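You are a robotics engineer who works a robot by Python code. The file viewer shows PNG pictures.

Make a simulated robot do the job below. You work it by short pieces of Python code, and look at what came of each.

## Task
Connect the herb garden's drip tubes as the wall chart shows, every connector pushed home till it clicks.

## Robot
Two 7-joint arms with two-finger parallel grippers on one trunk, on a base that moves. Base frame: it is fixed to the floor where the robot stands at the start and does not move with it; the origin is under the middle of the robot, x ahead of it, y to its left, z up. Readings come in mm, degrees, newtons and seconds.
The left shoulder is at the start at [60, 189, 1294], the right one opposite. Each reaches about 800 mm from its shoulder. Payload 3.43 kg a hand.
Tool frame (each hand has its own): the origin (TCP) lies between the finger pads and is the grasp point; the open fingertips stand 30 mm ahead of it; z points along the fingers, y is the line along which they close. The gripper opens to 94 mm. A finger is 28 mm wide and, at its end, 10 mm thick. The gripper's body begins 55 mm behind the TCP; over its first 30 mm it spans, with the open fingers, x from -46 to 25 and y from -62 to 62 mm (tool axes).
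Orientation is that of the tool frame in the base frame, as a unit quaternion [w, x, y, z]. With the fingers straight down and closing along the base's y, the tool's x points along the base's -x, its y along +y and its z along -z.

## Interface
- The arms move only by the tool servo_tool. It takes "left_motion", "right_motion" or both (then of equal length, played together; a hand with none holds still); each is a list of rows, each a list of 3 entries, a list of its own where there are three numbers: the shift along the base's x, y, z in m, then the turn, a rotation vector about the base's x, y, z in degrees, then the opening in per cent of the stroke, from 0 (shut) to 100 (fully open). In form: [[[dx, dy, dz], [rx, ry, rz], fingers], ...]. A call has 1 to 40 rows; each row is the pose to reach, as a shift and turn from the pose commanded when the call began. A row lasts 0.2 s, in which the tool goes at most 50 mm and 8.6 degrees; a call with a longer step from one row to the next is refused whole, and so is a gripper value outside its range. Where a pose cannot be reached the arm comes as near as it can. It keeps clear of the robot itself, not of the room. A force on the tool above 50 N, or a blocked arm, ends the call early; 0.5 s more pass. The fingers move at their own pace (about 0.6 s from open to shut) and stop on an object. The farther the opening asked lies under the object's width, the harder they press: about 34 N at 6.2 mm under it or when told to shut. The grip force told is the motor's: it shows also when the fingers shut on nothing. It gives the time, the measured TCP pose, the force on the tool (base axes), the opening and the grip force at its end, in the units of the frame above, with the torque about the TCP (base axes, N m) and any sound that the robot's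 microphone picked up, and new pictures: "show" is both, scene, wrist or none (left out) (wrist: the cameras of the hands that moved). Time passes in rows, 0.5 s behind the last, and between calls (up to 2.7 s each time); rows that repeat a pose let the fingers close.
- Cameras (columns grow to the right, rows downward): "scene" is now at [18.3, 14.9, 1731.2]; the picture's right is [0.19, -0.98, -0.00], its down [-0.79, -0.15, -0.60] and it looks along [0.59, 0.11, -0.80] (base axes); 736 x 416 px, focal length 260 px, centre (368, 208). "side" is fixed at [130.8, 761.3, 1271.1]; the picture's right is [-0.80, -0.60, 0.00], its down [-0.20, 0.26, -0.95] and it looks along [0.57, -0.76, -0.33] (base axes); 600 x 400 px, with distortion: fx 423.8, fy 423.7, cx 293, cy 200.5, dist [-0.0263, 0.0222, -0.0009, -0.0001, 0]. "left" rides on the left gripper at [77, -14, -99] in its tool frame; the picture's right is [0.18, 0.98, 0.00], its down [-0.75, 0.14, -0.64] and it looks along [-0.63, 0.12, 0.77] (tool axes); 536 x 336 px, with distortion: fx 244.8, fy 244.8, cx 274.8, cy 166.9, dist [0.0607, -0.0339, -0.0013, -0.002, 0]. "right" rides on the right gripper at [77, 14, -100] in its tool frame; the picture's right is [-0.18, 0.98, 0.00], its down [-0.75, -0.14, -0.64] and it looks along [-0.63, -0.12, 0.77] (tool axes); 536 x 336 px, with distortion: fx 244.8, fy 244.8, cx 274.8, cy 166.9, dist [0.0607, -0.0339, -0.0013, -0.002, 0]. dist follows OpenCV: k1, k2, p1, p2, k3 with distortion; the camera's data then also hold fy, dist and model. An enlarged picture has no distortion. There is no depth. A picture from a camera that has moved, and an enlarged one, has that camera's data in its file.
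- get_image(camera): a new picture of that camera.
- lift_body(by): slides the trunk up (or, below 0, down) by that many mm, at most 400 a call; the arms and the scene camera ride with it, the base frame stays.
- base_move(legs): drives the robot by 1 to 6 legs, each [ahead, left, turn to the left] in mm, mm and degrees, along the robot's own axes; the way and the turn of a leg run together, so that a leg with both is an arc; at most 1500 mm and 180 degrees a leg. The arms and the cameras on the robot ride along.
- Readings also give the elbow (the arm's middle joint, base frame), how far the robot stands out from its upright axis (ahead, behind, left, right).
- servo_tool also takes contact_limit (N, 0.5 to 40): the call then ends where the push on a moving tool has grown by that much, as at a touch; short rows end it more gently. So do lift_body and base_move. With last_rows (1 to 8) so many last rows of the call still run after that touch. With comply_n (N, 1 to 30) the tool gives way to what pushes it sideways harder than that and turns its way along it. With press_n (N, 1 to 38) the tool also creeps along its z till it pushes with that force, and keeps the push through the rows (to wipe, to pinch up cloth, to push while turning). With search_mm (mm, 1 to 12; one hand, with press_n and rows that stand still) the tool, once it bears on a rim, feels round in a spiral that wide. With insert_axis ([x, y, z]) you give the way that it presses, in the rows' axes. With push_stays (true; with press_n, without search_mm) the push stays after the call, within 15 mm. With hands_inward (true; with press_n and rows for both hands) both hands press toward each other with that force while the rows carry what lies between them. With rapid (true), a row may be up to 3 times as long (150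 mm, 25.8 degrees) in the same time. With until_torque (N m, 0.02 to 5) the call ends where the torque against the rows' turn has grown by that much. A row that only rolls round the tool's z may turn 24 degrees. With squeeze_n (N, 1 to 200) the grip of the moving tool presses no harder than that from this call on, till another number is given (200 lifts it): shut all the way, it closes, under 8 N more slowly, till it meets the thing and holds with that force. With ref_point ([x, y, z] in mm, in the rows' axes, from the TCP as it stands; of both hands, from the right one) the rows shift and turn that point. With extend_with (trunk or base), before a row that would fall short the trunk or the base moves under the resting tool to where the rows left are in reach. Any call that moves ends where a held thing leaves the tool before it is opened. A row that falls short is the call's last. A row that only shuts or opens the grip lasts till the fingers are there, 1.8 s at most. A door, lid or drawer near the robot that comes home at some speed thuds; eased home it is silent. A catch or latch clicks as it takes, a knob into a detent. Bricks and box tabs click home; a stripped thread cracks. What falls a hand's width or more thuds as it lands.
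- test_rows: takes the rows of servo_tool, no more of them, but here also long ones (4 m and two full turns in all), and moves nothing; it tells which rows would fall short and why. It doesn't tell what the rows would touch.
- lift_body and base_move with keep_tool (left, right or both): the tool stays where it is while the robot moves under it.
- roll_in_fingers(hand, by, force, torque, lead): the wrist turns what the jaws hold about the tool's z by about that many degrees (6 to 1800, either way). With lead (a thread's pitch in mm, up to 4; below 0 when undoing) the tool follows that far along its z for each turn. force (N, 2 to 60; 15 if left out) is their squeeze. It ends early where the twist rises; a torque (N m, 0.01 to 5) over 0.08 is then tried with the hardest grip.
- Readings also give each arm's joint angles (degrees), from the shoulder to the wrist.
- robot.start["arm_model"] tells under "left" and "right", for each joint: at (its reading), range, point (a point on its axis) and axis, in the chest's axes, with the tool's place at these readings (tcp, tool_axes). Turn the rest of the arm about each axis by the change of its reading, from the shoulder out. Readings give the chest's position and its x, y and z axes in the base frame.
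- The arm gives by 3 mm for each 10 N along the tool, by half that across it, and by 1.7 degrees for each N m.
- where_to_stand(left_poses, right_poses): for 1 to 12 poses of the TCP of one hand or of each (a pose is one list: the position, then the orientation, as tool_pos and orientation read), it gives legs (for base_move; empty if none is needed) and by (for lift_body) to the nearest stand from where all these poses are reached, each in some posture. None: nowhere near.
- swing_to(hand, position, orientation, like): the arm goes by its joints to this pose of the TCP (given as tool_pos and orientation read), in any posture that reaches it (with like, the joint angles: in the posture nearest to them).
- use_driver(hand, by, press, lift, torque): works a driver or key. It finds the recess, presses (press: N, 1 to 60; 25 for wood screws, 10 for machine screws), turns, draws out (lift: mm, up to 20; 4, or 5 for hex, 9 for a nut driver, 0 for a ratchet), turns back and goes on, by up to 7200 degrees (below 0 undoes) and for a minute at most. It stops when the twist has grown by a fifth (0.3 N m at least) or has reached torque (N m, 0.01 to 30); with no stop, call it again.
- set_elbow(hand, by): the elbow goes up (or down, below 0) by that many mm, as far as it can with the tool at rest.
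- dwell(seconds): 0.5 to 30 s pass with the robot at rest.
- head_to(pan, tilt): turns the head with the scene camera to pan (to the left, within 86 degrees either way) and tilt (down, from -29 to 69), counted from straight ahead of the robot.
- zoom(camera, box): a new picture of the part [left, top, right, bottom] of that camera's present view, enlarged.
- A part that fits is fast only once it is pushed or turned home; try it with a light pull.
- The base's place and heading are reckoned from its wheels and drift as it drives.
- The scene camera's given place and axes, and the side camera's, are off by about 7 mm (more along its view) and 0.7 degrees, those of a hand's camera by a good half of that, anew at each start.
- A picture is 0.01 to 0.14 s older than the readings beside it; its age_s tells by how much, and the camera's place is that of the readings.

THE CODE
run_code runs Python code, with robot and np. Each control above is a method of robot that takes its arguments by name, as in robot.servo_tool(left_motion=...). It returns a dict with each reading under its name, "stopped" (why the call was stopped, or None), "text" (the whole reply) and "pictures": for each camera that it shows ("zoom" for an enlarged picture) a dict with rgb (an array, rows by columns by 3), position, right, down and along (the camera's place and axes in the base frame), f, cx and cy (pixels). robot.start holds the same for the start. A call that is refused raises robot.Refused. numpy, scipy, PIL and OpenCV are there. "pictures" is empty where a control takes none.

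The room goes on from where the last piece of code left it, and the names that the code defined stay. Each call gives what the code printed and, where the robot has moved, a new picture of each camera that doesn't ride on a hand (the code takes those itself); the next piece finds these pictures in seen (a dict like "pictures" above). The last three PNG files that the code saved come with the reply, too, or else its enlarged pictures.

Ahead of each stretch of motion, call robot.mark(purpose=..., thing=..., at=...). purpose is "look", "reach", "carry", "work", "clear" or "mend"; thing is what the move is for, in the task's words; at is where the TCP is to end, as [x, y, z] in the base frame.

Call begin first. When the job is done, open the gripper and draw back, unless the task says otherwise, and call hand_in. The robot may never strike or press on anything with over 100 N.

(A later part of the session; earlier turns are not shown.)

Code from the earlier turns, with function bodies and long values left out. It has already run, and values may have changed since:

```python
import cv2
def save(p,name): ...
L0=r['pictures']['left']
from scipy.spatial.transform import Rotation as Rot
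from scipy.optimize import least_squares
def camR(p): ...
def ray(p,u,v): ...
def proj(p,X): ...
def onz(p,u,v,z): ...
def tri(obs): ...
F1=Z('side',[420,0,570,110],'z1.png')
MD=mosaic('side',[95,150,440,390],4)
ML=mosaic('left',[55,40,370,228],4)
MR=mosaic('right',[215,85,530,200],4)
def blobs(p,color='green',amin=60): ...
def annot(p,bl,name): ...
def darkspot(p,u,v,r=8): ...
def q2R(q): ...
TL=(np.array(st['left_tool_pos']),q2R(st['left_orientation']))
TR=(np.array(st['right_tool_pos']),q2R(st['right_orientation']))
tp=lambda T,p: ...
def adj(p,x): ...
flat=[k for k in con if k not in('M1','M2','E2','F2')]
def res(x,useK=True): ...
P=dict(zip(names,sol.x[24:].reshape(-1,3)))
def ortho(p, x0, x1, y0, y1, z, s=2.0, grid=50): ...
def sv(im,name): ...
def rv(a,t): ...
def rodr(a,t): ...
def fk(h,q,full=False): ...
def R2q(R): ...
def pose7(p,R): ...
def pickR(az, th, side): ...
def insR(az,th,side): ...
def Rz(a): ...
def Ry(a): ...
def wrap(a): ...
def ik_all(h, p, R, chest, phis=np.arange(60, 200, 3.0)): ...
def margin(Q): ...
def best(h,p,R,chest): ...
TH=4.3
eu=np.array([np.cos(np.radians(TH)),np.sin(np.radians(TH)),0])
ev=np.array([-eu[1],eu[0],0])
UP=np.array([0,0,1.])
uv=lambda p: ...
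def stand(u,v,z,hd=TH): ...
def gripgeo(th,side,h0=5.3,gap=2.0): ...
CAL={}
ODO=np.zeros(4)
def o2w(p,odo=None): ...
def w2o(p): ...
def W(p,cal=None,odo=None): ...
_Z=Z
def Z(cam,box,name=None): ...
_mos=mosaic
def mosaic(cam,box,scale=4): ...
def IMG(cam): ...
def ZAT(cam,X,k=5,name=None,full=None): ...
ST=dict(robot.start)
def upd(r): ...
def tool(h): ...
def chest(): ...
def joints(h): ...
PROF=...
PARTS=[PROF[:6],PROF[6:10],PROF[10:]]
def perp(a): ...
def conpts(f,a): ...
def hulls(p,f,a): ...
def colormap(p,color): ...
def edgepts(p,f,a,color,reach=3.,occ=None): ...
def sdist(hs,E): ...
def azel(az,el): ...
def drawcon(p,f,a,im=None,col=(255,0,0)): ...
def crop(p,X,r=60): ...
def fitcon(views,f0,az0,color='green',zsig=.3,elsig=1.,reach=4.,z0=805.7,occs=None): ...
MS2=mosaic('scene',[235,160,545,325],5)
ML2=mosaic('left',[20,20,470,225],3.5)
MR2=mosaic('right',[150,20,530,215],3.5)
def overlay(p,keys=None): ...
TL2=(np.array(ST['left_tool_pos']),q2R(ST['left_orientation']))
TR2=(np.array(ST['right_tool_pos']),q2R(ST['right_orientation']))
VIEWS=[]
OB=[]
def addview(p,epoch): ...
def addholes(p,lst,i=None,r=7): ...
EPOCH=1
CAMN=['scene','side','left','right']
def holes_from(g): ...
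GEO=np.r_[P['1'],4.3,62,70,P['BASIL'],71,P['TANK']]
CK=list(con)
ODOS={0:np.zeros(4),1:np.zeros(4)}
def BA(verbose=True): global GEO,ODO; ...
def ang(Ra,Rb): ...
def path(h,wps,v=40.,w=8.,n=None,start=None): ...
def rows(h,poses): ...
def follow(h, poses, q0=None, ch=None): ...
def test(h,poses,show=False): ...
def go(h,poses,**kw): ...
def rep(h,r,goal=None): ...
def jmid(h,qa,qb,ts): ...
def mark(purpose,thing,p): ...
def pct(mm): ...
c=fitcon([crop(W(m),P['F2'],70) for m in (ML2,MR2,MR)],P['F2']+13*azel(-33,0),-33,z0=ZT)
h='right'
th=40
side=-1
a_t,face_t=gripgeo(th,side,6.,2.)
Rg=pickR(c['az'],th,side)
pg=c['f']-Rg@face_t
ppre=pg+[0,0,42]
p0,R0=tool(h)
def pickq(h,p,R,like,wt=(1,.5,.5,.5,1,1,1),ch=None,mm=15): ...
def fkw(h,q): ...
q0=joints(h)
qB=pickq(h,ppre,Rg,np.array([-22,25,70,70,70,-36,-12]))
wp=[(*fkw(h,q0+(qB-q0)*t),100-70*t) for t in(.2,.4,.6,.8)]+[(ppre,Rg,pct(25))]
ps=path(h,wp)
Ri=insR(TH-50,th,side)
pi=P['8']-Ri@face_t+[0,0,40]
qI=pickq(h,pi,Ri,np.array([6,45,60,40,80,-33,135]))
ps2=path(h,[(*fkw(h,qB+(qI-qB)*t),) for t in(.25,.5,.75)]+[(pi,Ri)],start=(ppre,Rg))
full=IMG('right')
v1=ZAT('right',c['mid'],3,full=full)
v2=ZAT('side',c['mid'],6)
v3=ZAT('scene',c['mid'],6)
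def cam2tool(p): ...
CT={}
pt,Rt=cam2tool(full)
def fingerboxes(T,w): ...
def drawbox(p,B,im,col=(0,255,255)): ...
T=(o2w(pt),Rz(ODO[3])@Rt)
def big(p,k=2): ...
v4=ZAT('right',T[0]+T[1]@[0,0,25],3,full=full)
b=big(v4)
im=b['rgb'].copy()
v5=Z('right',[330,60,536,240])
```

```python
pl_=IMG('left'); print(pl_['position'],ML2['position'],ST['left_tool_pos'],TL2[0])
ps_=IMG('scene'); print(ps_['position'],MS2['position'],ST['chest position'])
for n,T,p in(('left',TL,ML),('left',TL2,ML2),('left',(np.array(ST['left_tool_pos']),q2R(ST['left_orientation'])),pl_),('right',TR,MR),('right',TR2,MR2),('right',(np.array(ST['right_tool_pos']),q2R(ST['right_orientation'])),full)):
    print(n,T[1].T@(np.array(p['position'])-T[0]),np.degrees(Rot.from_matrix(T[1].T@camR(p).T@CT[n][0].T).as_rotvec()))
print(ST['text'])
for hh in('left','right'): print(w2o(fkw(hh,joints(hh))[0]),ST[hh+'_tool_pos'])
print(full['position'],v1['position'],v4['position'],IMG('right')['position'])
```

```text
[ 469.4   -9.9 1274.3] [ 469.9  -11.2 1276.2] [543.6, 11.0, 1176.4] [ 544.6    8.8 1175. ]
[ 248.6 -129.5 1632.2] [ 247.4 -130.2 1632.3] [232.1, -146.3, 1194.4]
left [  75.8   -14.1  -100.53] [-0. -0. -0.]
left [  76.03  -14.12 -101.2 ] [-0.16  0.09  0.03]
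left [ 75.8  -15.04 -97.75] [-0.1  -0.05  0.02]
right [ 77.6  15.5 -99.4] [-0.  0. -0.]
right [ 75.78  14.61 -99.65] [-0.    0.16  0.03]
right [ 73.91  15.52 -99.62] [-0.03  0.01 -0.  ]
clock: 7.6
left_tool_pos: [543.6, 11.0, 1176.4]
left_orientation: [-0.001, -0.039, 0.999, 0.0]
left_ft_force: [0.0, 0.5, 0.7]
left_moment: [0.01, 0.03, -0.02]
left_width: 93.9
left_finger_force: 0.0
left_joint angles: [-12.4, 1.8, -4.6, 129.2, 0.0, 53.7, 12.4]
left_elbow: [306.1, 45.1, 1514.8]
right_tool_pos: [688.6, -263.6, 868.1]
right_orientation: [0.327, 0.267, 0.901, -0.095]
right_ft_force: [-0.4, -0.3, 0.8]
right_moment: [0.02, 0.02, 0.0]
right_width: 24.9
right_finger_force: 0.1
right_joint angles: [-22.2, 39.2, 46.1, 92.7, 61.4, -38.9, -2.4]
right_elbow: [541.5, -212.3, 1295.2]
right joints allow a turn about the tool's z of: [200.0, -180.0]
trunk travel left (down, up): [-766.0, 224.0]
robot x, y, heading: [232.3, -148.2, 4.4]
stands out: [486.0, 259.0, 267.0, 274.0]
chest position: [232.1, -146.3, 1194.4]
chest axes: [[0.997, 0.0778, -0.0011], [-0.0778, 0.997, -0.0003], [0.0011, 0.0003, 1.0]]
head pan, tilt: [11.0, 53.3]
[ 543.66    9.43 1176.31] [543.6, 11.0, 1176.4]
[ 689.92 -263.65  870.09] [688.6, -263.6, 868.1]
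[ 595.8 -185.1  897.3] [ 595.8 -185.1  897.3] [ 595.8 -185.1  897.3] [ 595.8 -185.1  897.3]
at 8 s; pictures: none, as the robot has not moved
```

```python
CTR={n:CT[n][0] for n in CT}
for n,s in(('left',-1),('right',1)):
    # nominal turn: mean of the three readings
    CTR[n]=Rot.from_rotvec(np.radians([-.09,.01,.02] if n=='left' else [-.01,.06,.01])).as_matrix()@CT[n][0]
    CT[n]=(CTR[n],np.array([76.2,14.6*s,-99.7]))
CH=[np.array([231.8,-146.9,1194.9-1194.7]),np.array([232.1,-146.3,-.3])]
LOG=[]; BEST={}; _upd=upd
def chest_o():
    c=np.mean(CH,0); return np.r_[c[:2],c[2]+1194.7+(-ST['trunk travel left (down, up)'][0]-766),HEAD0]
HEAD0=4.46
def chest():
    c=chest_o(); return np.r_[o2w(c[:3]),c[3]+ODO[3]]
FKC={'left':np.zeros(3),'right':np.zeros(3)}
def fko(h,q):
    c=chest_o(); p,R=fk(h,q); return c[:3]+Rz(c[3])@p,Rz(c[3])@R
def estimate(h,pic=None):
    pr,Rr=np.array(ST[h+'_tool_pos']),q2R(ST[h+'_orientation']); pf,Rf=fko(h,joints(h))
    pic=pic or robot.get_image(camera=h)['pictures'][h]; pic['cam']=h; pc,Rc=cam2tool(pic)
    LOG.append(dict(h=h,q=joints(h),ch=chest_o(),pr=pr,pc=pc,Rr=Rr,Rc=Rc))
    BEST[h]=((pr+pc+pf)/3,Rot.from_matrix([Rr,Rc]).mean().as_matrix()); return pr,pc,pf
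def upd(r,hands=('left','right')):
    old={h:joints(h) for h in('left','right')}; oz=ST['trunk travel left (down, up)'][0]
    _upd(r); c=np.array(ST['chest position']); CH.append(c-[0,0,1194.7+(-ST['trunk travel left (down, up)'][0]-766)])
    for h in('left','right'):
        if h not in BEST or np.abs(old[h]-joints(h)).max()>.05 or oz!=ST['trunk travel left (down, up)'][0]: estimate(h)
    return r
def tool(h): return o2w(BEST[h][0]),Rz(ODO[3])@BEST[h][1]
for hh in('left','right'): print(estimate(hh))
def stamp(p,T=None):
    n=p['cam']
    if n in CT:
        T=T or BEST[n]; p['T']=T; Rc=T[1]@CT[n][0]; p['position']=T[0]+T[1]@CT[n][1]; p['right'],p['down'],p['along']=Rc.T
    return p
def Z(cam,box,name=None):
    p=_Z(cam,box,name); p['cam']=cam; return stamp(p)
def IMG(cam):
    p=robot.get_image(camera=cam)['pictures'][cam]; p['cam']=cam; return stamp(p)
def mosaic(cam,box,scale=4):
    p=_mos(cam,box,scale); p['cam']=cam; return stamp(p)
def avgT(T,p):
    pc,Rc=cam2tool(p); return ((T[0]+pc)/2,Rot.from_matrix([T[1],Rc]).mean().as_matrix())
TS={('left',0):avgT(TL,ML),('right',0):avgT(TR,MR),('left',1):avgT(TL2,ML2),('right',1):avgT(TR2,MR2)}
TS[('left',1)]=((TS[('left',1)][0]+BEST['left'][0])/2,TS[('left',1)][1])
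for v in VIEWS:
    if v['cam'] in CT: stamp(v,TS[(v['cam'],v['epoch'])])
for m,e in((ML,0),(MR,0),(ML2,1),(MR2,1)): stamp(m,TS[(m['cam'],e)])
for p in(full,v1,v4,v5): stamp(p)
KN=[]; FT=[]
def addfinger(p,lst,e,s): 
    i=addview(p,e)
    for X,u,v in lst: FT.append((i,np.array(X,float),u,v,s))
addfinger(ML,[([14,47,30],1285,393),([-14,47,30],1217,533),([14,-47,30],641,286)],0,5)
addfinger(MR,[([14,47,30],616,89),([-14,-47,30],47,338),([-14,47,30],613,262)],0,5)
w2=24.9/2
addfinger(v4,[([14,-w2,30],388/2,208/2),([14,w2,30],641/2,164/2),([-14,-w2,30],450/2,436/2),([14,-w2-10,30],289/2,224/2),([14,w2+10,30],748/2,146/2)],1,2.5)
for X,u,v in(([-14,-47,30],175,275),([14,-47,30],250,276)): KN.append((addview(F1,0),tp(TS[('left',0)],X),u,v,4))
KN.append((addview(F1,0),tp(TS[('right',0)],[14,-47,30]),412,364,4))
i=addview(v5,1)
for k,u,v in(('3',824,229),('4',516,310),('5',303,367),('7',25,440)): OB.append((i,k,(u-.5)/2,(v-.5)/2,.7))
bl=blobs(full,amin=30); i=addview(full,1)
for k in('F1','F2'):
    cc=proj(W(full),P[k]); b=min(bl,key=lambda b:np.linalg.norm(b['c']-cc)); OB.append((i,k,*b['c'],2.))
import inspect
def BA(verbose=True):
    global GEO,ODO
    ne=len(ODOS)-1; grp={}; gi=[]
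    for v in VIEWS:
        key=(v['cam'],tuple(np.round(v['position'],1))); gi.append(grp.setdefault(key,len(grp)))
    ng=len(grp); NS=np.array([[.9]*3+[.07]*3 if k[0]=='scene' else [.55]*3+[.06]*3 if k[0]!='side' else [.01]*3+[.001]*3 for k in grp])
    x0=np.r_[np.concatenate([CAL[n] for n in CAMN]),np.concatenate([ODOS[e][[0,1,3]] for e in range(1,ne+1)]),GEO,np.concatenate([P[k] for k in CK]),np.zeros(6*ng)]
    byv={}
    for n,o in enumerate(OB): byv.setdefault(o[0],[]).append(n)
    UV=np.array([o[2:4] for o in OB]); SG=np.array([o[4] for o in OB])[:,None]
    def un(x):
        cal={n:x[6*i:6*i+6] for i,n in enumerate(CAMN)}; j=24; od={0:np.zeros(4)}
        for e in range(1,ne+1): od[e]=np.array([x[j],x[j+1],0,x[j+2]]); j+=3
        g=x[j:j+13]; H=holes_from(g); H.update(zip(CK,x[j+13:j+13+3*len(CK)].reshape(-1,3))); return cal,od,g,H,x[-6*ng:].reshape(-1,6)
    cache={}
    def getW(tag,v,c,o):
        key=(c.tobytes(),o.tobytes())
        if cache.get(tag,(None,))[0]!=key: cache[tag]=(key,W(v,c,o))
        return cache[tag][1]
    def rs(x):
        cal,od,g,H,nz=un(x); V=[getW(i,v,cal[v['cam']]+nz[gi[i]],od[v['epoch']]) for i,v in enumerate(VIEWS)]; r=[]
        for n in CAMN:
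            s=1 if n in('scene','side') else .55; r+=list(cal[n][:3]/(5*s))+list(cal[n][3:]/(.5*s))
        e=np.zeros((len(OB),2))
        for i,ns in byv.items(): e[ns]=proj(V[i],np.array([H[OB[n][1]] for n in ns]))
        r+=list(((e-UV)/SG).ravel())
        for i,X,u,v,s in KN: r+=list((proj(V[i],o2w(X,od[VIEWS[i]['epoch']]))-[u,v])/s)
        for i,X,u,v,s in FT: r+=list((proj(getW(('f',i),VIEWS[i],cal[VIEWS[i]['cam']],od[0]),tp(VIEWS[i]['T'],X))-[u,v])/s)
        z=np.array([H[k][2] for k in flat]); r+=list((z-z.mean())/.5)
        if ZTOUCH: r.append((z.mean()-ZTOUCH)/.5)
        r+=list((nz/NS).ravel())
        return np.array(r)
    x=x0.copy()
    for it in range(4):
        r0=rs(x); J=np.array([(rs(x+1e-3*e)-r0)/1e-3 for e in np.eye(len(x))]).T
        w=1/np.sqrt(1+(r0/2)**2) if it>1 else np.ones(len(r0)); w=np.sqrt(w)
        x=x-np.linalg.lstsq(J*w[:,None],r0*w,rcond=None)[0]
    f=rs(x); cal,od,GEO,H,nz=un(x); CAL.update(cal); ODOS.update(od); ODO=od[EPOCH]; P.update(H)
    if verbose:
        C=np.sqrt(np.diag(np.linalg.inv(J.T@J)))
        print('rms',np.sqrt((f**2).mean()))
        for i,n in enumerate(CAMN): print(n,cal[n],'+-',C[6*i:6*i+6])
        print(od,GEO); print('table axis z',np.mean([P[k][2] for k in flat]),'pose noise max',np.abs(nz).max(0))
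        print([(OB[i][0],OB[i][1],f[24+2*i:26+2*i]) for i in range(len(OB)) if np.abs(f[24+2*i:26+2*i]).max()>2])
ZTOUCH=None
BA(); ZT=np.mean([P[k][2] for k in flat])
c=fitcon([W(v1),W(v2),crop(W(MR2),P['F2'],70)],P['F2']+13*azel(-33,0),-33,z0=ZT,zsig=2); print(c)
c1=fitcon([W(v1)],c['f'],-33,z0=ZT,zsig=2); print(c1)
sv(drawcon(W(v1),c['f'],c['a']),'z2.png')
```

```text
(array([ 543.6,   11. , 1176.4]), array([ 544.13,   10.61, 1174.53]), array([ 543.52,    9.12, 1176.56]))
(array([ 688.6, -263.6,  868.1]), array([ 690.66, -263.79,  869.6 ]), array([ 689.77, -263.96,  870.34]))
rms 0.3280596210697552
scene [ 4.21 -1.53  1.03 -0.13 -0.67  0.7 ] +- [2.22 2.97 1.58 0.17 0.14 0.11]
side [-5.79 -3.39 -0.23  0.08 -0.41 -0.13] +- [1.95 1.34 1.89 0.07 0.11 0.1 ]
left [-3.53 -5.05 -0.57  0.09 -0.63  0.06] +- [0.52 0.56 0.81 0.11 0.1  0.09]
right [-0.91 -0.4  -2.36  0.01 -0.16 -0.01] +- [0.34 0.4  0.65 0.11 0.1  0.1 ]
{0: array([0., 0., 0., 0.]), 1: array([ 3.87, -2.42,  0.  , -0.12])} [839.31 -54.29 847.06   4.14  62.02  69.97 914.05 -43.91 926.78  71.07 905.7   70.66 864.82]
table axis z 804.895634134115 pose noise max [0.77 0.14 0.33 0.02 0.04 0.02]
[]
{'f': array([ 716.93, -286.49,  805.67]), 'a': array([ 0.84, -0.54,  0.01]), 'az': -32.7, 'el': 0.7, 'mid': array([ 705.99, -279.46,  805.52]), 'err': 0.33, 'bias': array([1.31, 0.98, 0.86]), 'n': [120, 120, 120]}
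{'f': array([ 717.89, -288.  ,  804.99]), 'a': array([ 0.84, -0.54,  0.03]), 'az': -32.8, 'el': 1.8, 'mid': array([ 706.97, -280.96,  804.58]), 'err': 0.12, 'bias': array([1.05]), 'n': [120]}
at 8 s; pictures: z2.png
```

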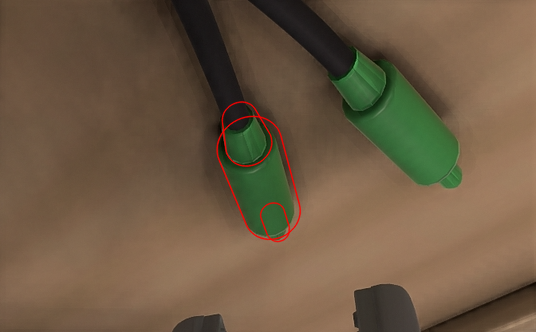

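```python
def setprof(rb=6.5,L=26,ln=9.6,rn=2.8,lr=8,r1=4.6,r2=3.3):
    global PROF,PARTS
    PROF=np.array([(ln,0),(ln-.2,rn*.39),(ln-.8,rn*.71),(ln-1.7,rn*.93),(ln-rn,rn),(0,rn),(0,rb-.5),(-.6,rb),(-L+.6,rb),(-L,rb-.5),(-L,r1),(-L-lr,r2)])
    PARTS=[PROF[:6],PROF[6:10],PROF[10:]]
vv=[ZAT('right',P['F2'],6),ZAT('right',P['F1'],6),ZAT('side',P['G1'],6)]
ims=[]
for v,k,az in zip(vv,('F2','F1','G1'),(-33,-3,45)):
    cc=fitcon([W(v)],P[k]+13*azel(az,0),az,z0=ZT,zsig=2); print(cc)
    E,px=edgepts(W(v),cc['f'],cc['a'],'green',3); im=drawcon(W(v),cc['f'],cc['a'])
    for u,w in E: cv2.circle(im,(int(round(u)),int(round(w))),1,(255,255,0),-1)
    ims.append(im[:332,:536])
sv(np.hstack(ims),'z1.png')
```

```text
{'f': array([ 717.13, -287.38,  805.48]), 'a': array([ 0.84, -0.54,  0.01]), 'az': -32.8, 'el': 0.9, 'mid': array([ 706.2 , -280.33,  805.28]), 'err': 0.14, 'bias': array([0.99]), 'n': [120]}
{'f': array([ 730.73, -251.04,  805.43]), 'a': array([ 0.99, -0.02,  0.16]), 'az': -1.1, 'el': 9.3, 'mid': array([ 717.91, -250.79,  803.33]), 'err': 0.1, 'bias': array([0.77]), 'n': [120]}
{'f': array([663.44, -93.33, 817.48]), 'a': array([ 0.76,  0.65, -0.05]), 'az': 40.6, 'el': -3.1, 'mid': array([ 653.59, -101.79,  818.17]), 'err': 0.16, 'bias': array([0.93]), 'n': [120]}
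at 8 s; pictures: z1.png
```

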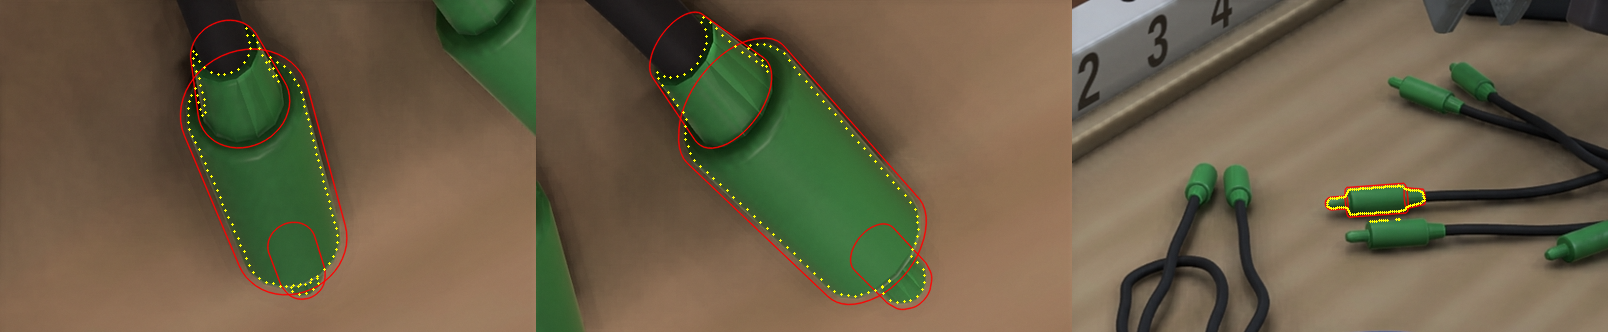

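```python
zc=ZAT('side',P['C2'],6); zg=ZAT('side',P['G2'],6); zs=ZAT('scene',P['C2'],6)
sets=[([W(vv[1]),crop(W(MR2),P['F1'],70),crop(W(ML2),P['F1'],70)],'F1',-3),([W(zc),crop(W(ML2),P['C2'],70),crop(W(MR),P['C2'],70),crop(W(MS2),P['C2'],70)],'C2',-91),([W(zg),crop(W(ML2),P['G2'],70),crop(W(MR2),P['G2'],70),crop(W(MS2),P['G2'],70)],'G2',45)]
setprof(5.8,25.5,9.6,2.5,8,4.2,3.)
for vs,k,az in sets:
    cc=fitcon(vs,P[k]+13*azel(az,0),az,z0=ZT,zsig=1); Es=[edgepts(p,cc['f'],cc['a'],'green',1.5) for p in vs]
    n=len(vs); x0=np.r_[cc['f'],cc['az'],5.8,25.5,9.6,2.5,8,4.2,3.,np.zeros(2*n),0]
    def r(d):
        x=x0+d-100; setprof(*x[4:11]); out=[x[11:-1]*2,[x[-1]*.2]]
        for i,(p,(E,px)) in enumerate(zip(vs,Es)): out.append((sdist(hulls(p,x[:3],azel(x[3],0)),E+x[11+2*i:13+2*i]*px)-x[-1])/px)
        return np.concatenate(out)
    s=least_squares(r,np.full(len(x0),100.),diff_step=5e-4,loss='cauchy',f_scale=.3,max_nfev=25); x=x0+s.x-100; print(k,x[:4],x[4:11],x[-1],[round(e[1],1) for e in Es],np.median(np.abs(s.fun)))
    setprof(5.8,25.5,9.6,2.5,8,4.2,3.)
```

```text
F1 [ 727.42 -248.76  805.14   -5.1 ] [ 5.57 26.03 10.59  2.41  7.45  4.14  3.35] 0.09395601005553544 [np.float64(9.7), np.float64(1.8), np.float64(1.8)] 0.1629264477284383
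C2 [561.59 248.92 804.89 -90.36] [ 5.8  25.87 10.05  2.66  8.58  4.42  2.74] 0.4256494891632201 [np.float64(3.2), np.float64(1.9), np.float64(1.7), np.float64(1.4)] 0.13206189196893928
G2 [651.5  -92.79 805.25  46.25] [ 5.44 25.36  9.8   2.13  8.28  3.96  2.57] -0.3783897526062532 [np.float64(2.3), np.float64(1.9), np.float64(2.0), np.float64(1.4)] 0.11226142202019108
at 8 s; pictures: 150_zoom.png, 152_zoom.png, 154_zoom.png
```

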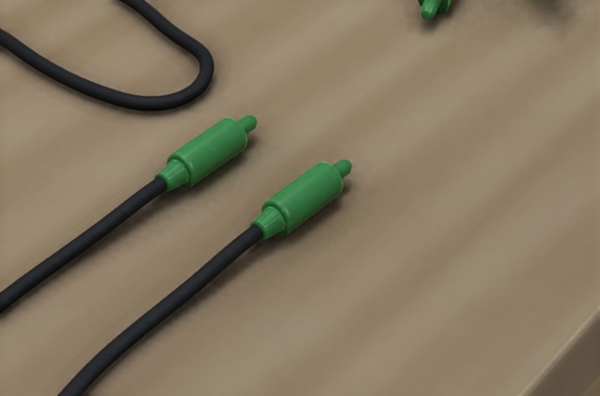

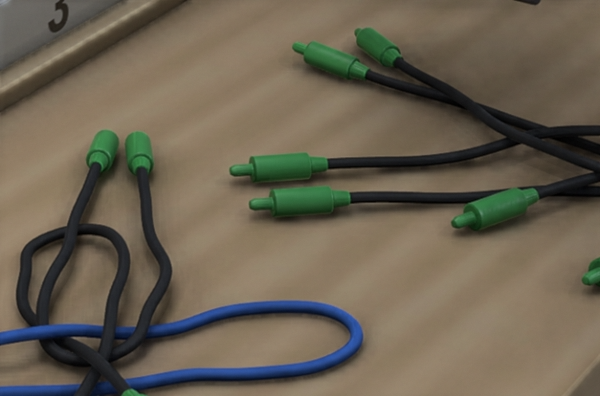

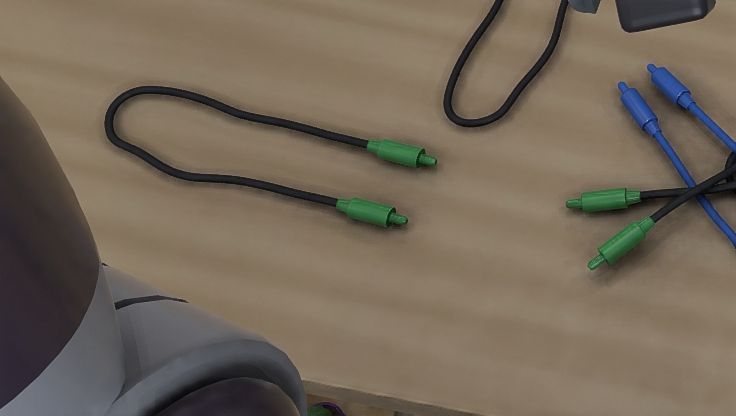

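```python
setprof(5.65,26,10.2,2.45,8,4.15,3.)
c=fitcon([W(vv[0]),W(v2),crop(W(MR2),P['F2'],70)],P['F2']+13*azel(-33,0),-33,z0=ZT,zsig=.5); print(c)
c1=fitcon([W(vv[0])],c['f'],-33,z0=ZT,zsig=.5); print(c1)
f=(c['f']+c1['f'])/2; f[2]=ZT
a_t,face_t=gripgeo(th,side,5.65,1.7)
Rg=pickR(c['az'],th,side); pg=f-Rg@face_t; print(pg,tool(h)[0])
g=pct(24)
ps=[(pg+[0,0,dz],Rg,g) for dz in(33,25,18,12,8,5,3.5,2.3,1.2,.3,-.6,-1.5)]
r=go(h,ps,contact_limit=3)
print(tool(h)[0]-pg)
v1=ZAT('right',f,4,'z1.png'); v2=ZAT('side',f,6,'z2.png')
```

```text
{'f': array([ 716.65, -286.15,  805.6 ]), 'a': array([ 0.84, -0.54, -0.  ]), 'az': -32.8, 'el': -0.0, 'mid': array([ 705.73, -279.11,  805.6 ]), 'err': 0.22, 'bias': array([0.66, 0.2 , 0.28]), 'n': [120, 120, 120]}
{'f': array([ 717.34, -287.68,  804.82]), 'a': array([ 0.84, -0.55, -0.01]), 'az': -33.2, 'el': -0.6, 'mid': array([ 706.46, -280.56,  804.96]), 'err': 0.19, 'bias': array([0.06]), 'n': [120]}
[ 690.34 -269.74  831.23] [ 692.98 -267.66  869.35]
t 11.0 pos [ 689.96 -271.12  832.81] err [-0.38 -1.38  3.08] 0.4deg F [0.4, -0.6, -0.6] M [-0.01, 0.0, 0.01] w 24.0 grip 0.1 q [-22.  46.  48.  87.  58. -40.   1.] chest z 1194.3 stopped stopped in row 12 (right hand): the force on the tool changed by as much as was asked; the commanded pose now lies on the row's line, as far along as the tool got ["right joints allow a turn about the tool's z of: [200.0, -180.0]", "stopped in row 12 (right hand): the force on the tool changed by as much as was asked; the commanded pose now lies on the row's line, as far along as the tool got"]
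[-0.38 -1.38  1.58]
at 11 s; pictures: scene, side, z1.png, z2.png
```

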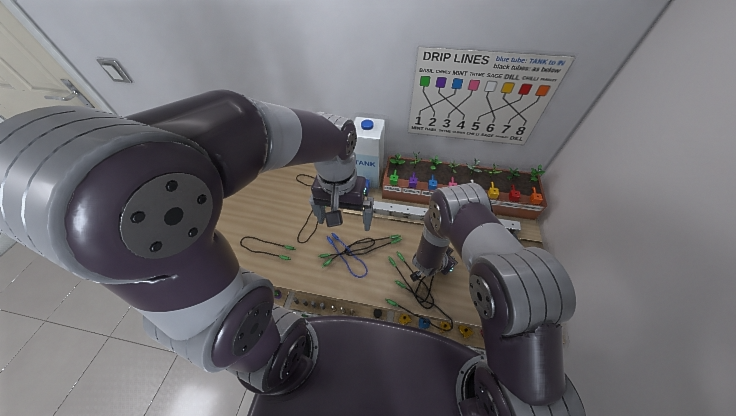

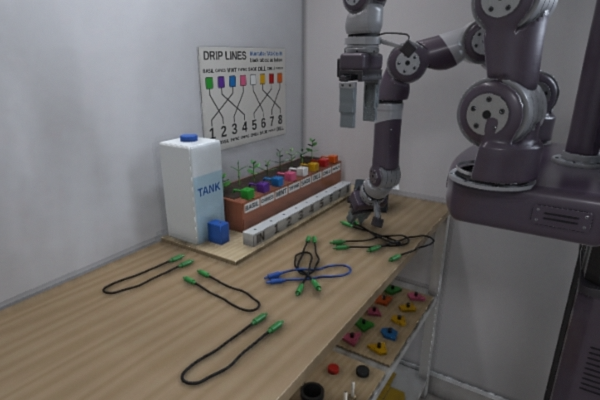

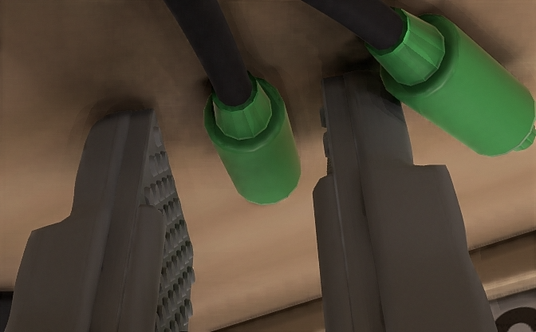

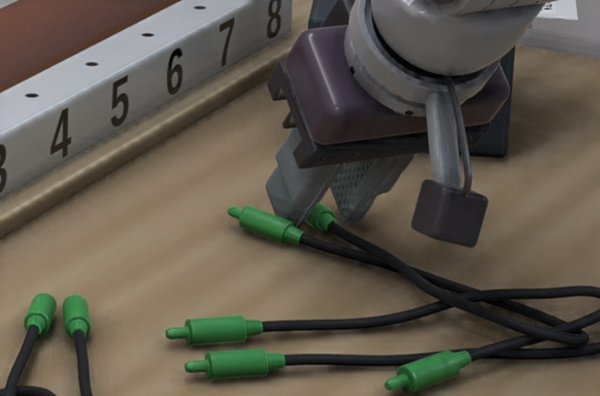

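```python
def occl(p,T,w,grow=1.):
    m=np.zeros(p['rgb'].shape[:2],np.uint8)
    for B in fingerboxes(T,w): cv2.fillConvexPoly(m,np.round(cv2.convexHull(proj(p,B).astype(np.float32))).astype(np.int32),1)
    px=p['f']/((T[0]-p['position'])@p['along']); k=int(grow*px)*2+1
    return cv2.dilate(m,np.ones((k,k),np.uint8))
T=tool(h); low=tp(T,[14,0,30])[2]; print('corner z',low)
for z0,zs in((low+5.65,.2),(low+5.65-.7,.2),(805.6,5)):
    c2=fitcon([W(v1)],f,-33,z0=z0,zsig=zs); print(c2); print('face in tool',T[1].T@(c2['f']-T[0]),'want',face_t,'along',(T[1].T@(c2['f']-T[0])-face_t)@a_t)
im=drawcon(W(v1),c2['f'],c2['a'])
for B in fingerboxes(T,24)[::2]: drawbox(W(v1),B,im)
sv(im,'z1.png')
```

```text
corner z 800.7926796898199
{'f': array([ 714.58, -285.65,  806.66]), 'a': array([ 0.84, -0.55,  0.02]), 'az': -33.1, 'el': 0.9, 'mid': array([ 703.7 , -278.54,  806.46]), 'err': 0.24, 'bias': array([0.34]), 'n': [120]}
face in tool [-5.22  1.25 38.37] want [-7.37  0.   40.55] along -3.0452342817937756
{'f': array([ 715.99, -286.72,  806.01]), 'a': array([ 0.84, -0.54,  0.02]), 'az': -33.0, 'el': 1.1, 'mid': array([ 705.1 , -279.64,  805.77]), 'err': 0.26, 'bias': array([0.26]), 'n': [120]}
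face in tool [-6.17  1.12 39.99] want [-7.37  0.   40.55] along -1.2728680827478753
{'f': array([ 703.14, -276.75,  811.98]), 'a': array([ 0.83, -0.55, -0.02]), 'az': -33.7, 'el': -0.9, 'mid': array([ 692.33, -269.54,  812.19]), 'err': 0.16, 'bias': array([1.07]), 'n': [120]}
face in tool [ 2.47  2.47 25.04] want [-7.37  0.   40.55] along -17.506114305708063
at 11 s; pictures: z1.png
```

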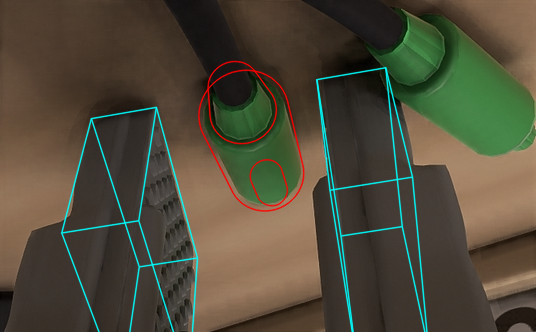

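```python
p0,R0_=tool(h); d=-c['a']*0.9+R0_[:,1]*1.1
ps=[(p0+d,R0_,pct(14)),(p0+d,R0_,0),(p0+d,R0_,0),(p0+d,R0_,0)]
r=go(h,ps)
v1=ZAT('right',f,4,'z1.png'); v2=ZAT('side',f,6,'z2.png')
```

```text
t 12.1 pos [ 690.81 -270.1   832.9 ] err [ 1.01 -0.39  0.09] 0.6deg F [-0.1, 0.4, -0.9] M [-0.02, 0.0, 0.02] w 10.3 grip 33.9 q [-22.  46.  47.  87.  59. -40.   0.] chest z 1194.4 stopped None ["right joints allow a turn about the tool's z of: [200.0, -180.0]"]
at 12 s; pictures: scene, side, z1.png, z2.png
```

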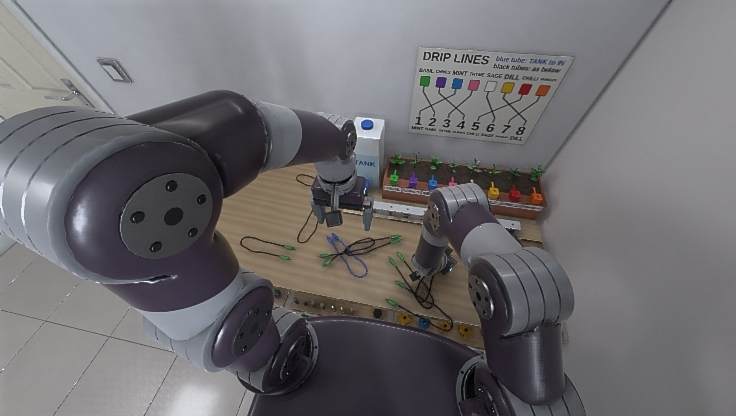

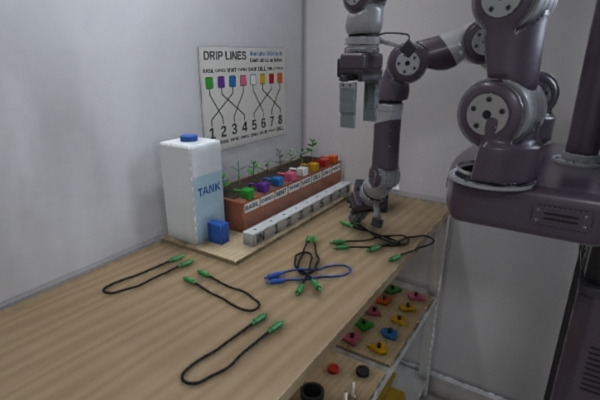

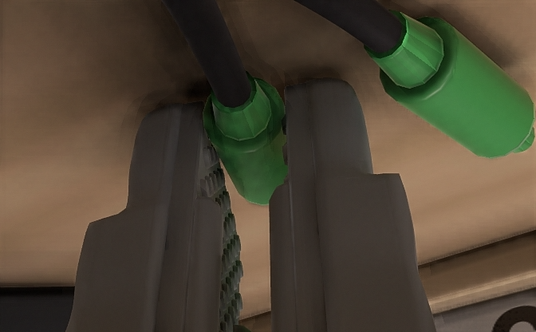

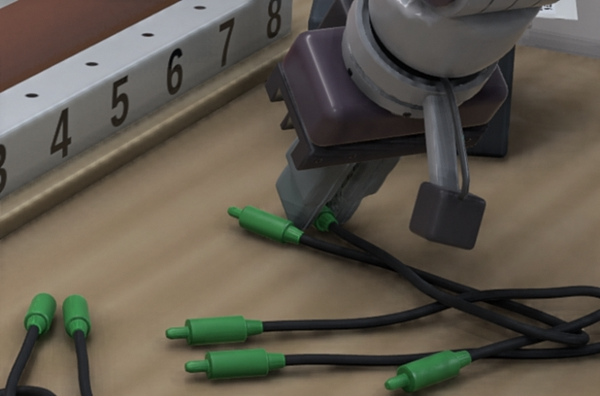

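```python
def rollpath(Ra,Rb,ts,turn):
    # interpolate: the tool's z by the shortest arc, plus a roll about it whose total is nearest to 'turn'
    za,zb=Ra[:,2],Rb[:,2]; ax=np.cross(za,zb); s=np.linalg.norm(ax); t=np.arctan2(s,za@zb); ax=ax/s if s>1e-9 else za
    M=(rodr(ax,t)@Ra).T@Rb; ro=np.degrees(np.arctan2(M[1,0],M[0,0])); ro=ro+360*np.round((turn-ro)/360)
    return [rodr(ax,t*u)@Ra@Rz(ro*u) for u in ts],ro
p0,R0_=tool(h)
Ri=insR(TH-50,th,side)
Rs,ro=rollpath(R0_,Ri,[.1,.35,.65,1],150); print(ro)
ps=path(h,[(p0+[0,0,35],R0_,0,30),([672,-262,930],Rs[0]),([650,-262,1020],Rs[1]),([635,-270,1110],Rs[2]),([630,-280,1200],Rs[3])])
test(h,ps)
```

```text
189.20468632210472
27 rows; margins [48, 47, 46, 43, 38, 34, 30, 27, 24, 21, 19, 16, 14, 16, 18, 16, 15, 14, 18, 16, 15, 14, 13, 17, 17, 18, 14] end [-34.  -4.  15. 124. 117. -59. 126.]
right hand would fall short: row 26, 27 (row 26: joint 7 at its end (1 is at the shoulder); short by 3.0 mm and 72.0 degrees; another posture of the arm reaches the last pose; with extend_with the robot looks for a place from which the rows are in reach)
at 12 s; pictures: scene, side
```

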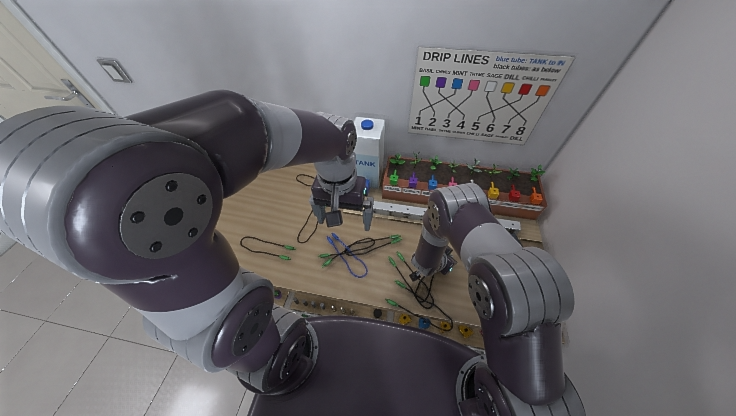

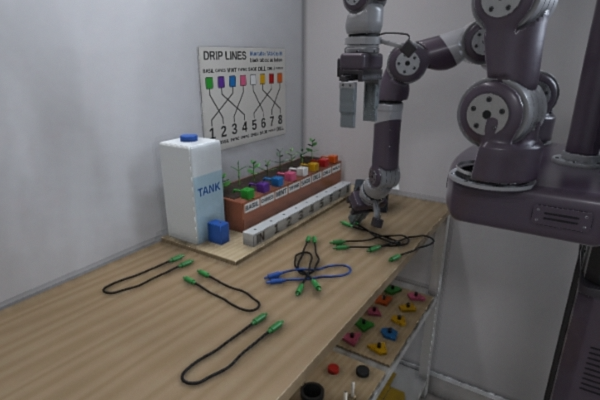

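```python
Rs,ro=rollpath(R0_,Ri,[.08,.24,.4,.55],150)
ps=path(h,[(p0+[0,0,35],R0_,0,30),([672,-262,930],Rs[0]),([652,-265,1020],Rs[1]),([640,-275,1100],Rs[2]),([640,-290,1175],Rs[3])],v=32)
test(h,ps)
r=robot.test_rows(right_motion=rows(h,ps))
if 'every row' in r['text']:
    mark('carry','black drip tube, out of the pile toward port 8',ps[-1][0])
    go(h,ps,) 
    _=Z('side',[270,20,510,290],'z1.png'); _=Z('scene',[360,180,560,330],'z2.png'); save(IMG('right'),'z3.png')
```

```text
16 rows; margins [48, 47, 46, 43, 38, 34, 32, 29, 25, 24, 20, 17, 15, 13, 17, 16] end [-28.  -1.  12. 129. 113. -48.  42.]
every row is in reach
t 15.7 pos [ 638.73 -289.07 1173.34] err [-1.27  0.93 -1.66] 0.3deg F [0.3, -0.6, -0.4] M [0.01, -0.01, -0.02] w 10.3 grip 34.2 q [-28.  -9.  25. 123. 114. -48.  41.] chest z 1198.7 stopped None ["right joints allow a turn about the tool's z of: [130.0, -210.0]"]
at 18 s; pictures: scene, side, z1.png, z2.png, z3.png
```

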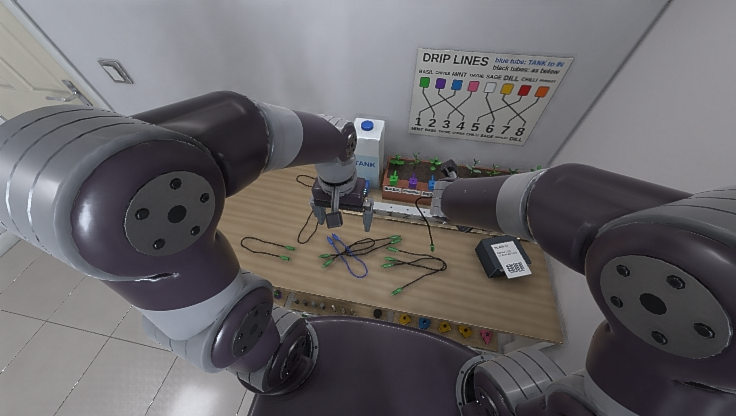

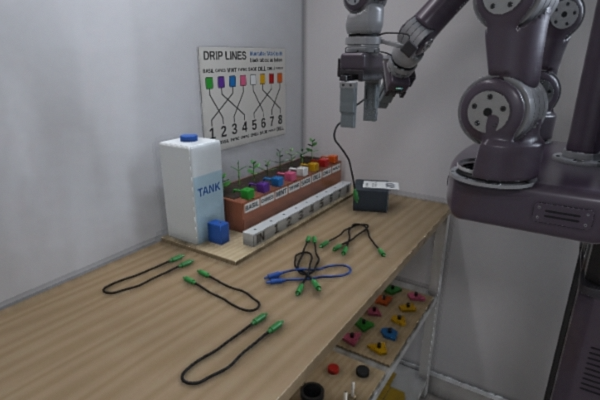

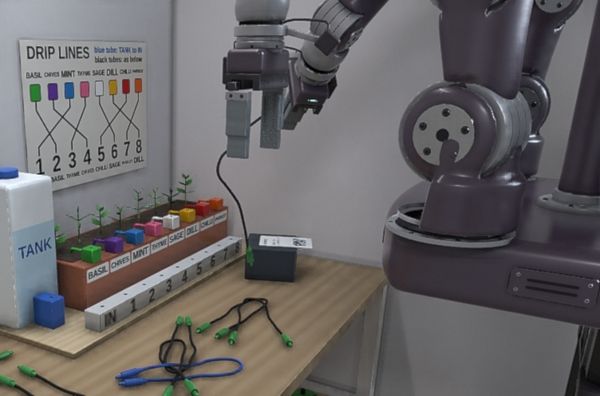

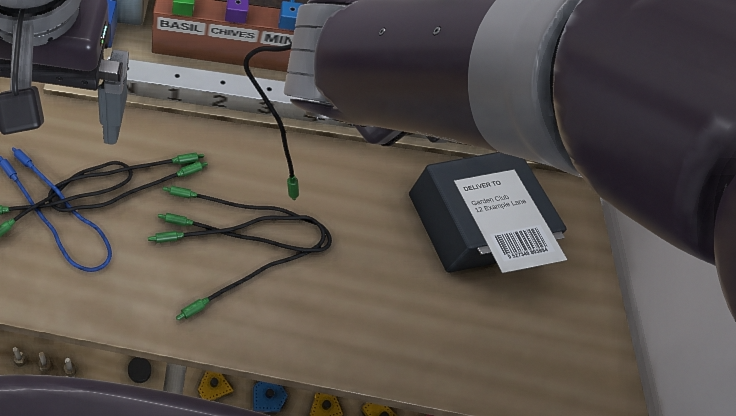

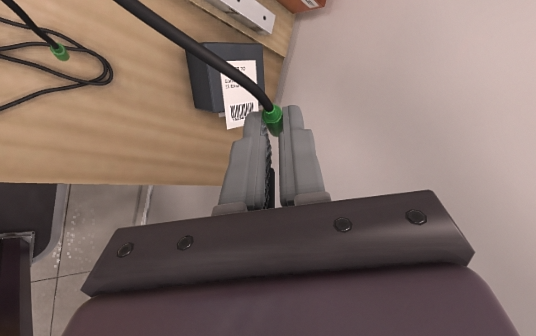

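```python
a=Z('side',[310,90,410,215],'z1.png'); b=Z('scene',[400,185,480,265],'z2.png')
ba=max(blobs(a),key=lambda x:x['a']); bb=blobs(b); print([(x['c'],x['a']) for x in blobs(a)],[(x['c'],x['a']) for x in bb])
T=tool(h); v1=ZAT('right',tp(T,face_t),4)
im=drawcon(W(v1),tp(T,face_t),T[1]@a_t)
for B in fingerboxes(T,10.3)[::2]: drawbox(W(v1),B,im)
sv(np.hstack([im,v1['rgb']]),'z3.png')
```

```text
[(array([147.29, 158.84]), np.int32(76)), (array([152.59, 171.76]), np.int32(135)), (array([139.05, 189.23]), np.int32(127)), (array([114.45, 208.81]), np.int32(86)), (array([285.71, 332.81]), np.int32(499))] [(array([129.14,   1.17]), np.int32(98)), (array([136.98, 280.75]), np.int32(1725)), (array([327.96, 325.81]), np.int32(712)), (array([120.07, 333.87]), np.int32(917)), (array([111.97, 385.39]), np.int32(965)), (array([100.61, 412.09]), np.int32(343))]
at 18 s; pictures: z1.png, z2.png, z3.png
```

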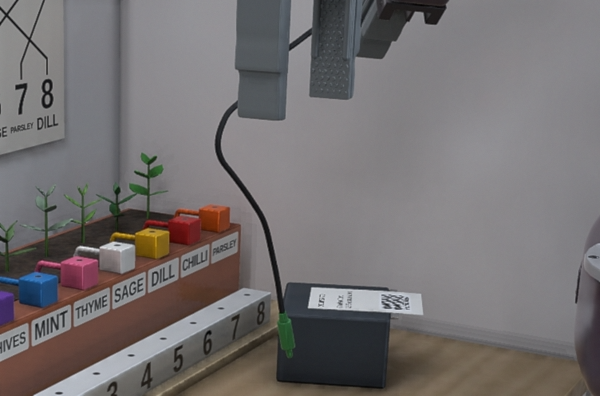

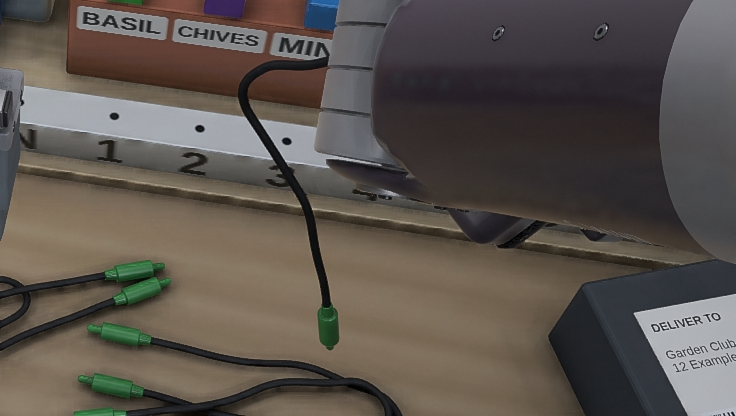

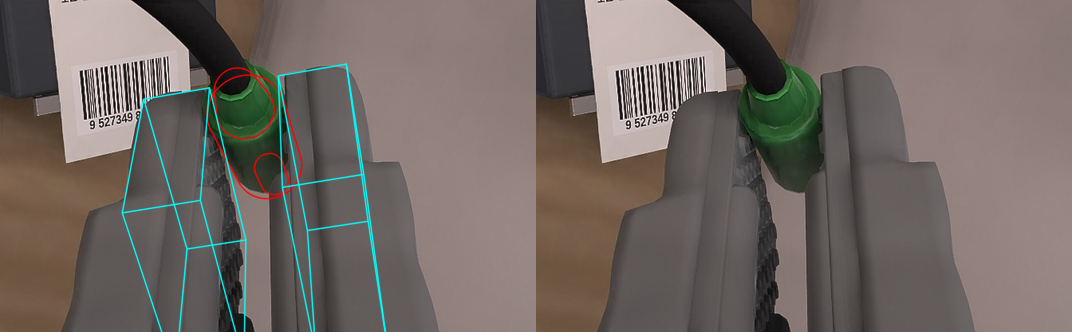

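```python
print(tri([(W(a),285.7,332.8),(W(b),328,325.8)]),tri([(W(a),218,140),(W(b),243,95)]),tp(T,face_t))
def hullpts(T,w=11):
    pts=[[x,y,z] for x in(-14,14) for y in(-w/2-10,w/2+10) for z in(30,0)]+[[x,y,z] for x in(-16,16) for y in(-w/2-17,w/2+17) for z in(0,-50)]
    pts+=[[x,y,z] for x in(-27,0,25) for y in(-62,-30,0,30,62) for z in(-55,-85,-105)]+[[-46,y,z] for y in(-35,0,35) for z in(-58,-85,-108)]
    pts+=[[50*np.cos(t),50*np.sin(t),z] for t in np.linspace(0,6.28,9)[:-1] for z in(-135,-170,-205,-240)]
    cam=np.array([76,0,-100]); al=np.array([-.63,0,.77]); dn=np.array([-.77,0,-.63])
    pts+=[cam+al*i+dn*j+[0,k,0] for i in(3,-26) for j in(-23,23) for k in(-38,38)]
    return T[0]+np.array(pts,float)@T[1].T
def boxdist(X,c,ax,half):
    d=np.abs((X-c)@ax.T)-half; return np.linalg.norm(np.maximum(d,0),axis=1)+np.minimum(d.max(1),0)
AXT=np.array([eu,ev,UP]); 
def uvbox(u0,u1,v0,v1,z0,z1): return ((u0+u1)/2*eu+(v0+v1)/2*ev+(z0+z1)/2*UP,AXT,np.array([u1-u0,v1-v0,z1-z0])/2)
pa=np.array([768-670,-374+420,0.]); pa/=np.linalg.norm(pa); pb=np.array([pa[1],-pa[0],0])
OBST={'printer':(np.array([743,-450,836.]),np.array([pa,pb,UP]),np.array([57,59,37.])),'label':(np.array([655,-490,875.]),np.array([pa,pb,UP]),np.array([32,36,3.])),
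'manifold':uvbox(814,853,-584,-12,790,847),'planter':uvbox(889,1030,-650,-72,790,903),'blocks':uvbox(895,950,-626,-95,790,927),'tank':uvbox(930,1040,-50,60,790,1085),'tankblock':uvbox(895,930,-13,20,790,865),
'board':uvbox(803,1070,-670,70,790,812),'table':uvbox(476,1080,-665,900,700,800),'rwall':uvbox(0,1200,-760,-668,0,2000),'bwall':uvbox(1070,1200,-760,900,0,2000)}
def clear(poses,w=11,skipfing=False,lim=25):
    out={}
    for ps in poses:
        X=hullpts(ps,w); X=X[16:] if skipfing else X
        for k,o in OBST.items(): out[k]=min(out.get(k,1e9),boxdist(X,*o).min())
    return {k:round(float(v),1) for k,v in out.items() if v<lim}
for az in(-35,-50,-60,-70):
    R=insR(TH+az,th,side); print(az,clear([(P['8']-R@face_t,R)],skipfing=True))
print(uv(tri([(W(MS2),1230,400),(W(MD),955,290)])[0]))
print([uv(onz(W(MS2),u,v,903)) for u,v in((845,188),(1330,250))],[uv(onz(W(MR2),u,v,847)) for u,v in((500,629),(505,672))])
```

```text
(array([ 670.99, -217.11,  911.8 ]), [0.4, 0.4]) (array([ 694.91, -139.04, 1086.42]), [3.2, 3.2]) [ 655.47 -313.02 1144.27]
-35 {'printer': 7.8}
-50 {'printer': 7.8}
-60 {'printer': 7.8}
-70 {'printer': 12.1, 'blocks': 23.8}
[ 840.93 -389.1   779.45]
[array([895.3 , -73.86, 903.  ]), array([ 896.96, -428.32,  903.  ])] [array([ 811.83, -378.32,  847.  ]), array([ 850.15, -381.71,  847.  ])]
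at 18 s; pictures: none, as the robot has not moved
```

```python
a_t,face_t=gripgeo(th,side,4.8,1.7)
Ri=insR(TH-60,th,side); p0,R0_=tool(h)
ph=P['8']+[0,0,22]-Ri@face_t
Rs,ro=rollpath(R0_,Ri,[.5,.9,1],80); print(ro)
ps=path(h,[([685,-345,1085],Rs[0]),([740,-385,1000],Rs[1]),([820,-438,950],Rs[2],0,25),(ph,Ri,0,20)],v=30)
test(h,ps); print(clear(ps))
r=robot.test_rows(right_motion=rows(h,ps))
if 'every row' in r['text']:
    mark('carry','connector to port 8',ph-[0,0,22])
    go(h,ps)
    full=IMG('right'); v1=ZAT('right',P['8']+[0,0,15],4,'z1.png',full); v2=ZAT('side',P['8']+[0,0,15],6,'z2.png'); v3=ZAT('scene',P['8']+[-60,80,15],4,'z3.png')
```

```text
91.75711338320626
20 rows; margins [16, 15, 14, 15, 16, 14, 18, 17, 18, 21, 26, 29, 33, 34, 35, 35, 38, 38, 38, 38] end [  5.  52.  46.  48.  90. -39. 133.]
every row is in reach
{'printer': 21.3, 'manifold': 23.8}
t 22.4 pos [ 856.33 -466.05  902.19] err [ 0.99 -1.2   1.43] 0.1deg F [-0.5, -0.1, 0.7] M [0.0, 0.0, -0.04] w 10.3 grip 33.8 q [  5.  54.  41.  53.  87. -39. 136.] chest z 1199.4 stopped None ["right joints allow a turn about the tool's z of: [60.0, -320.0]"]
at 22 s; pictures: scene, side, z1.png, z2.png, z3.png
```

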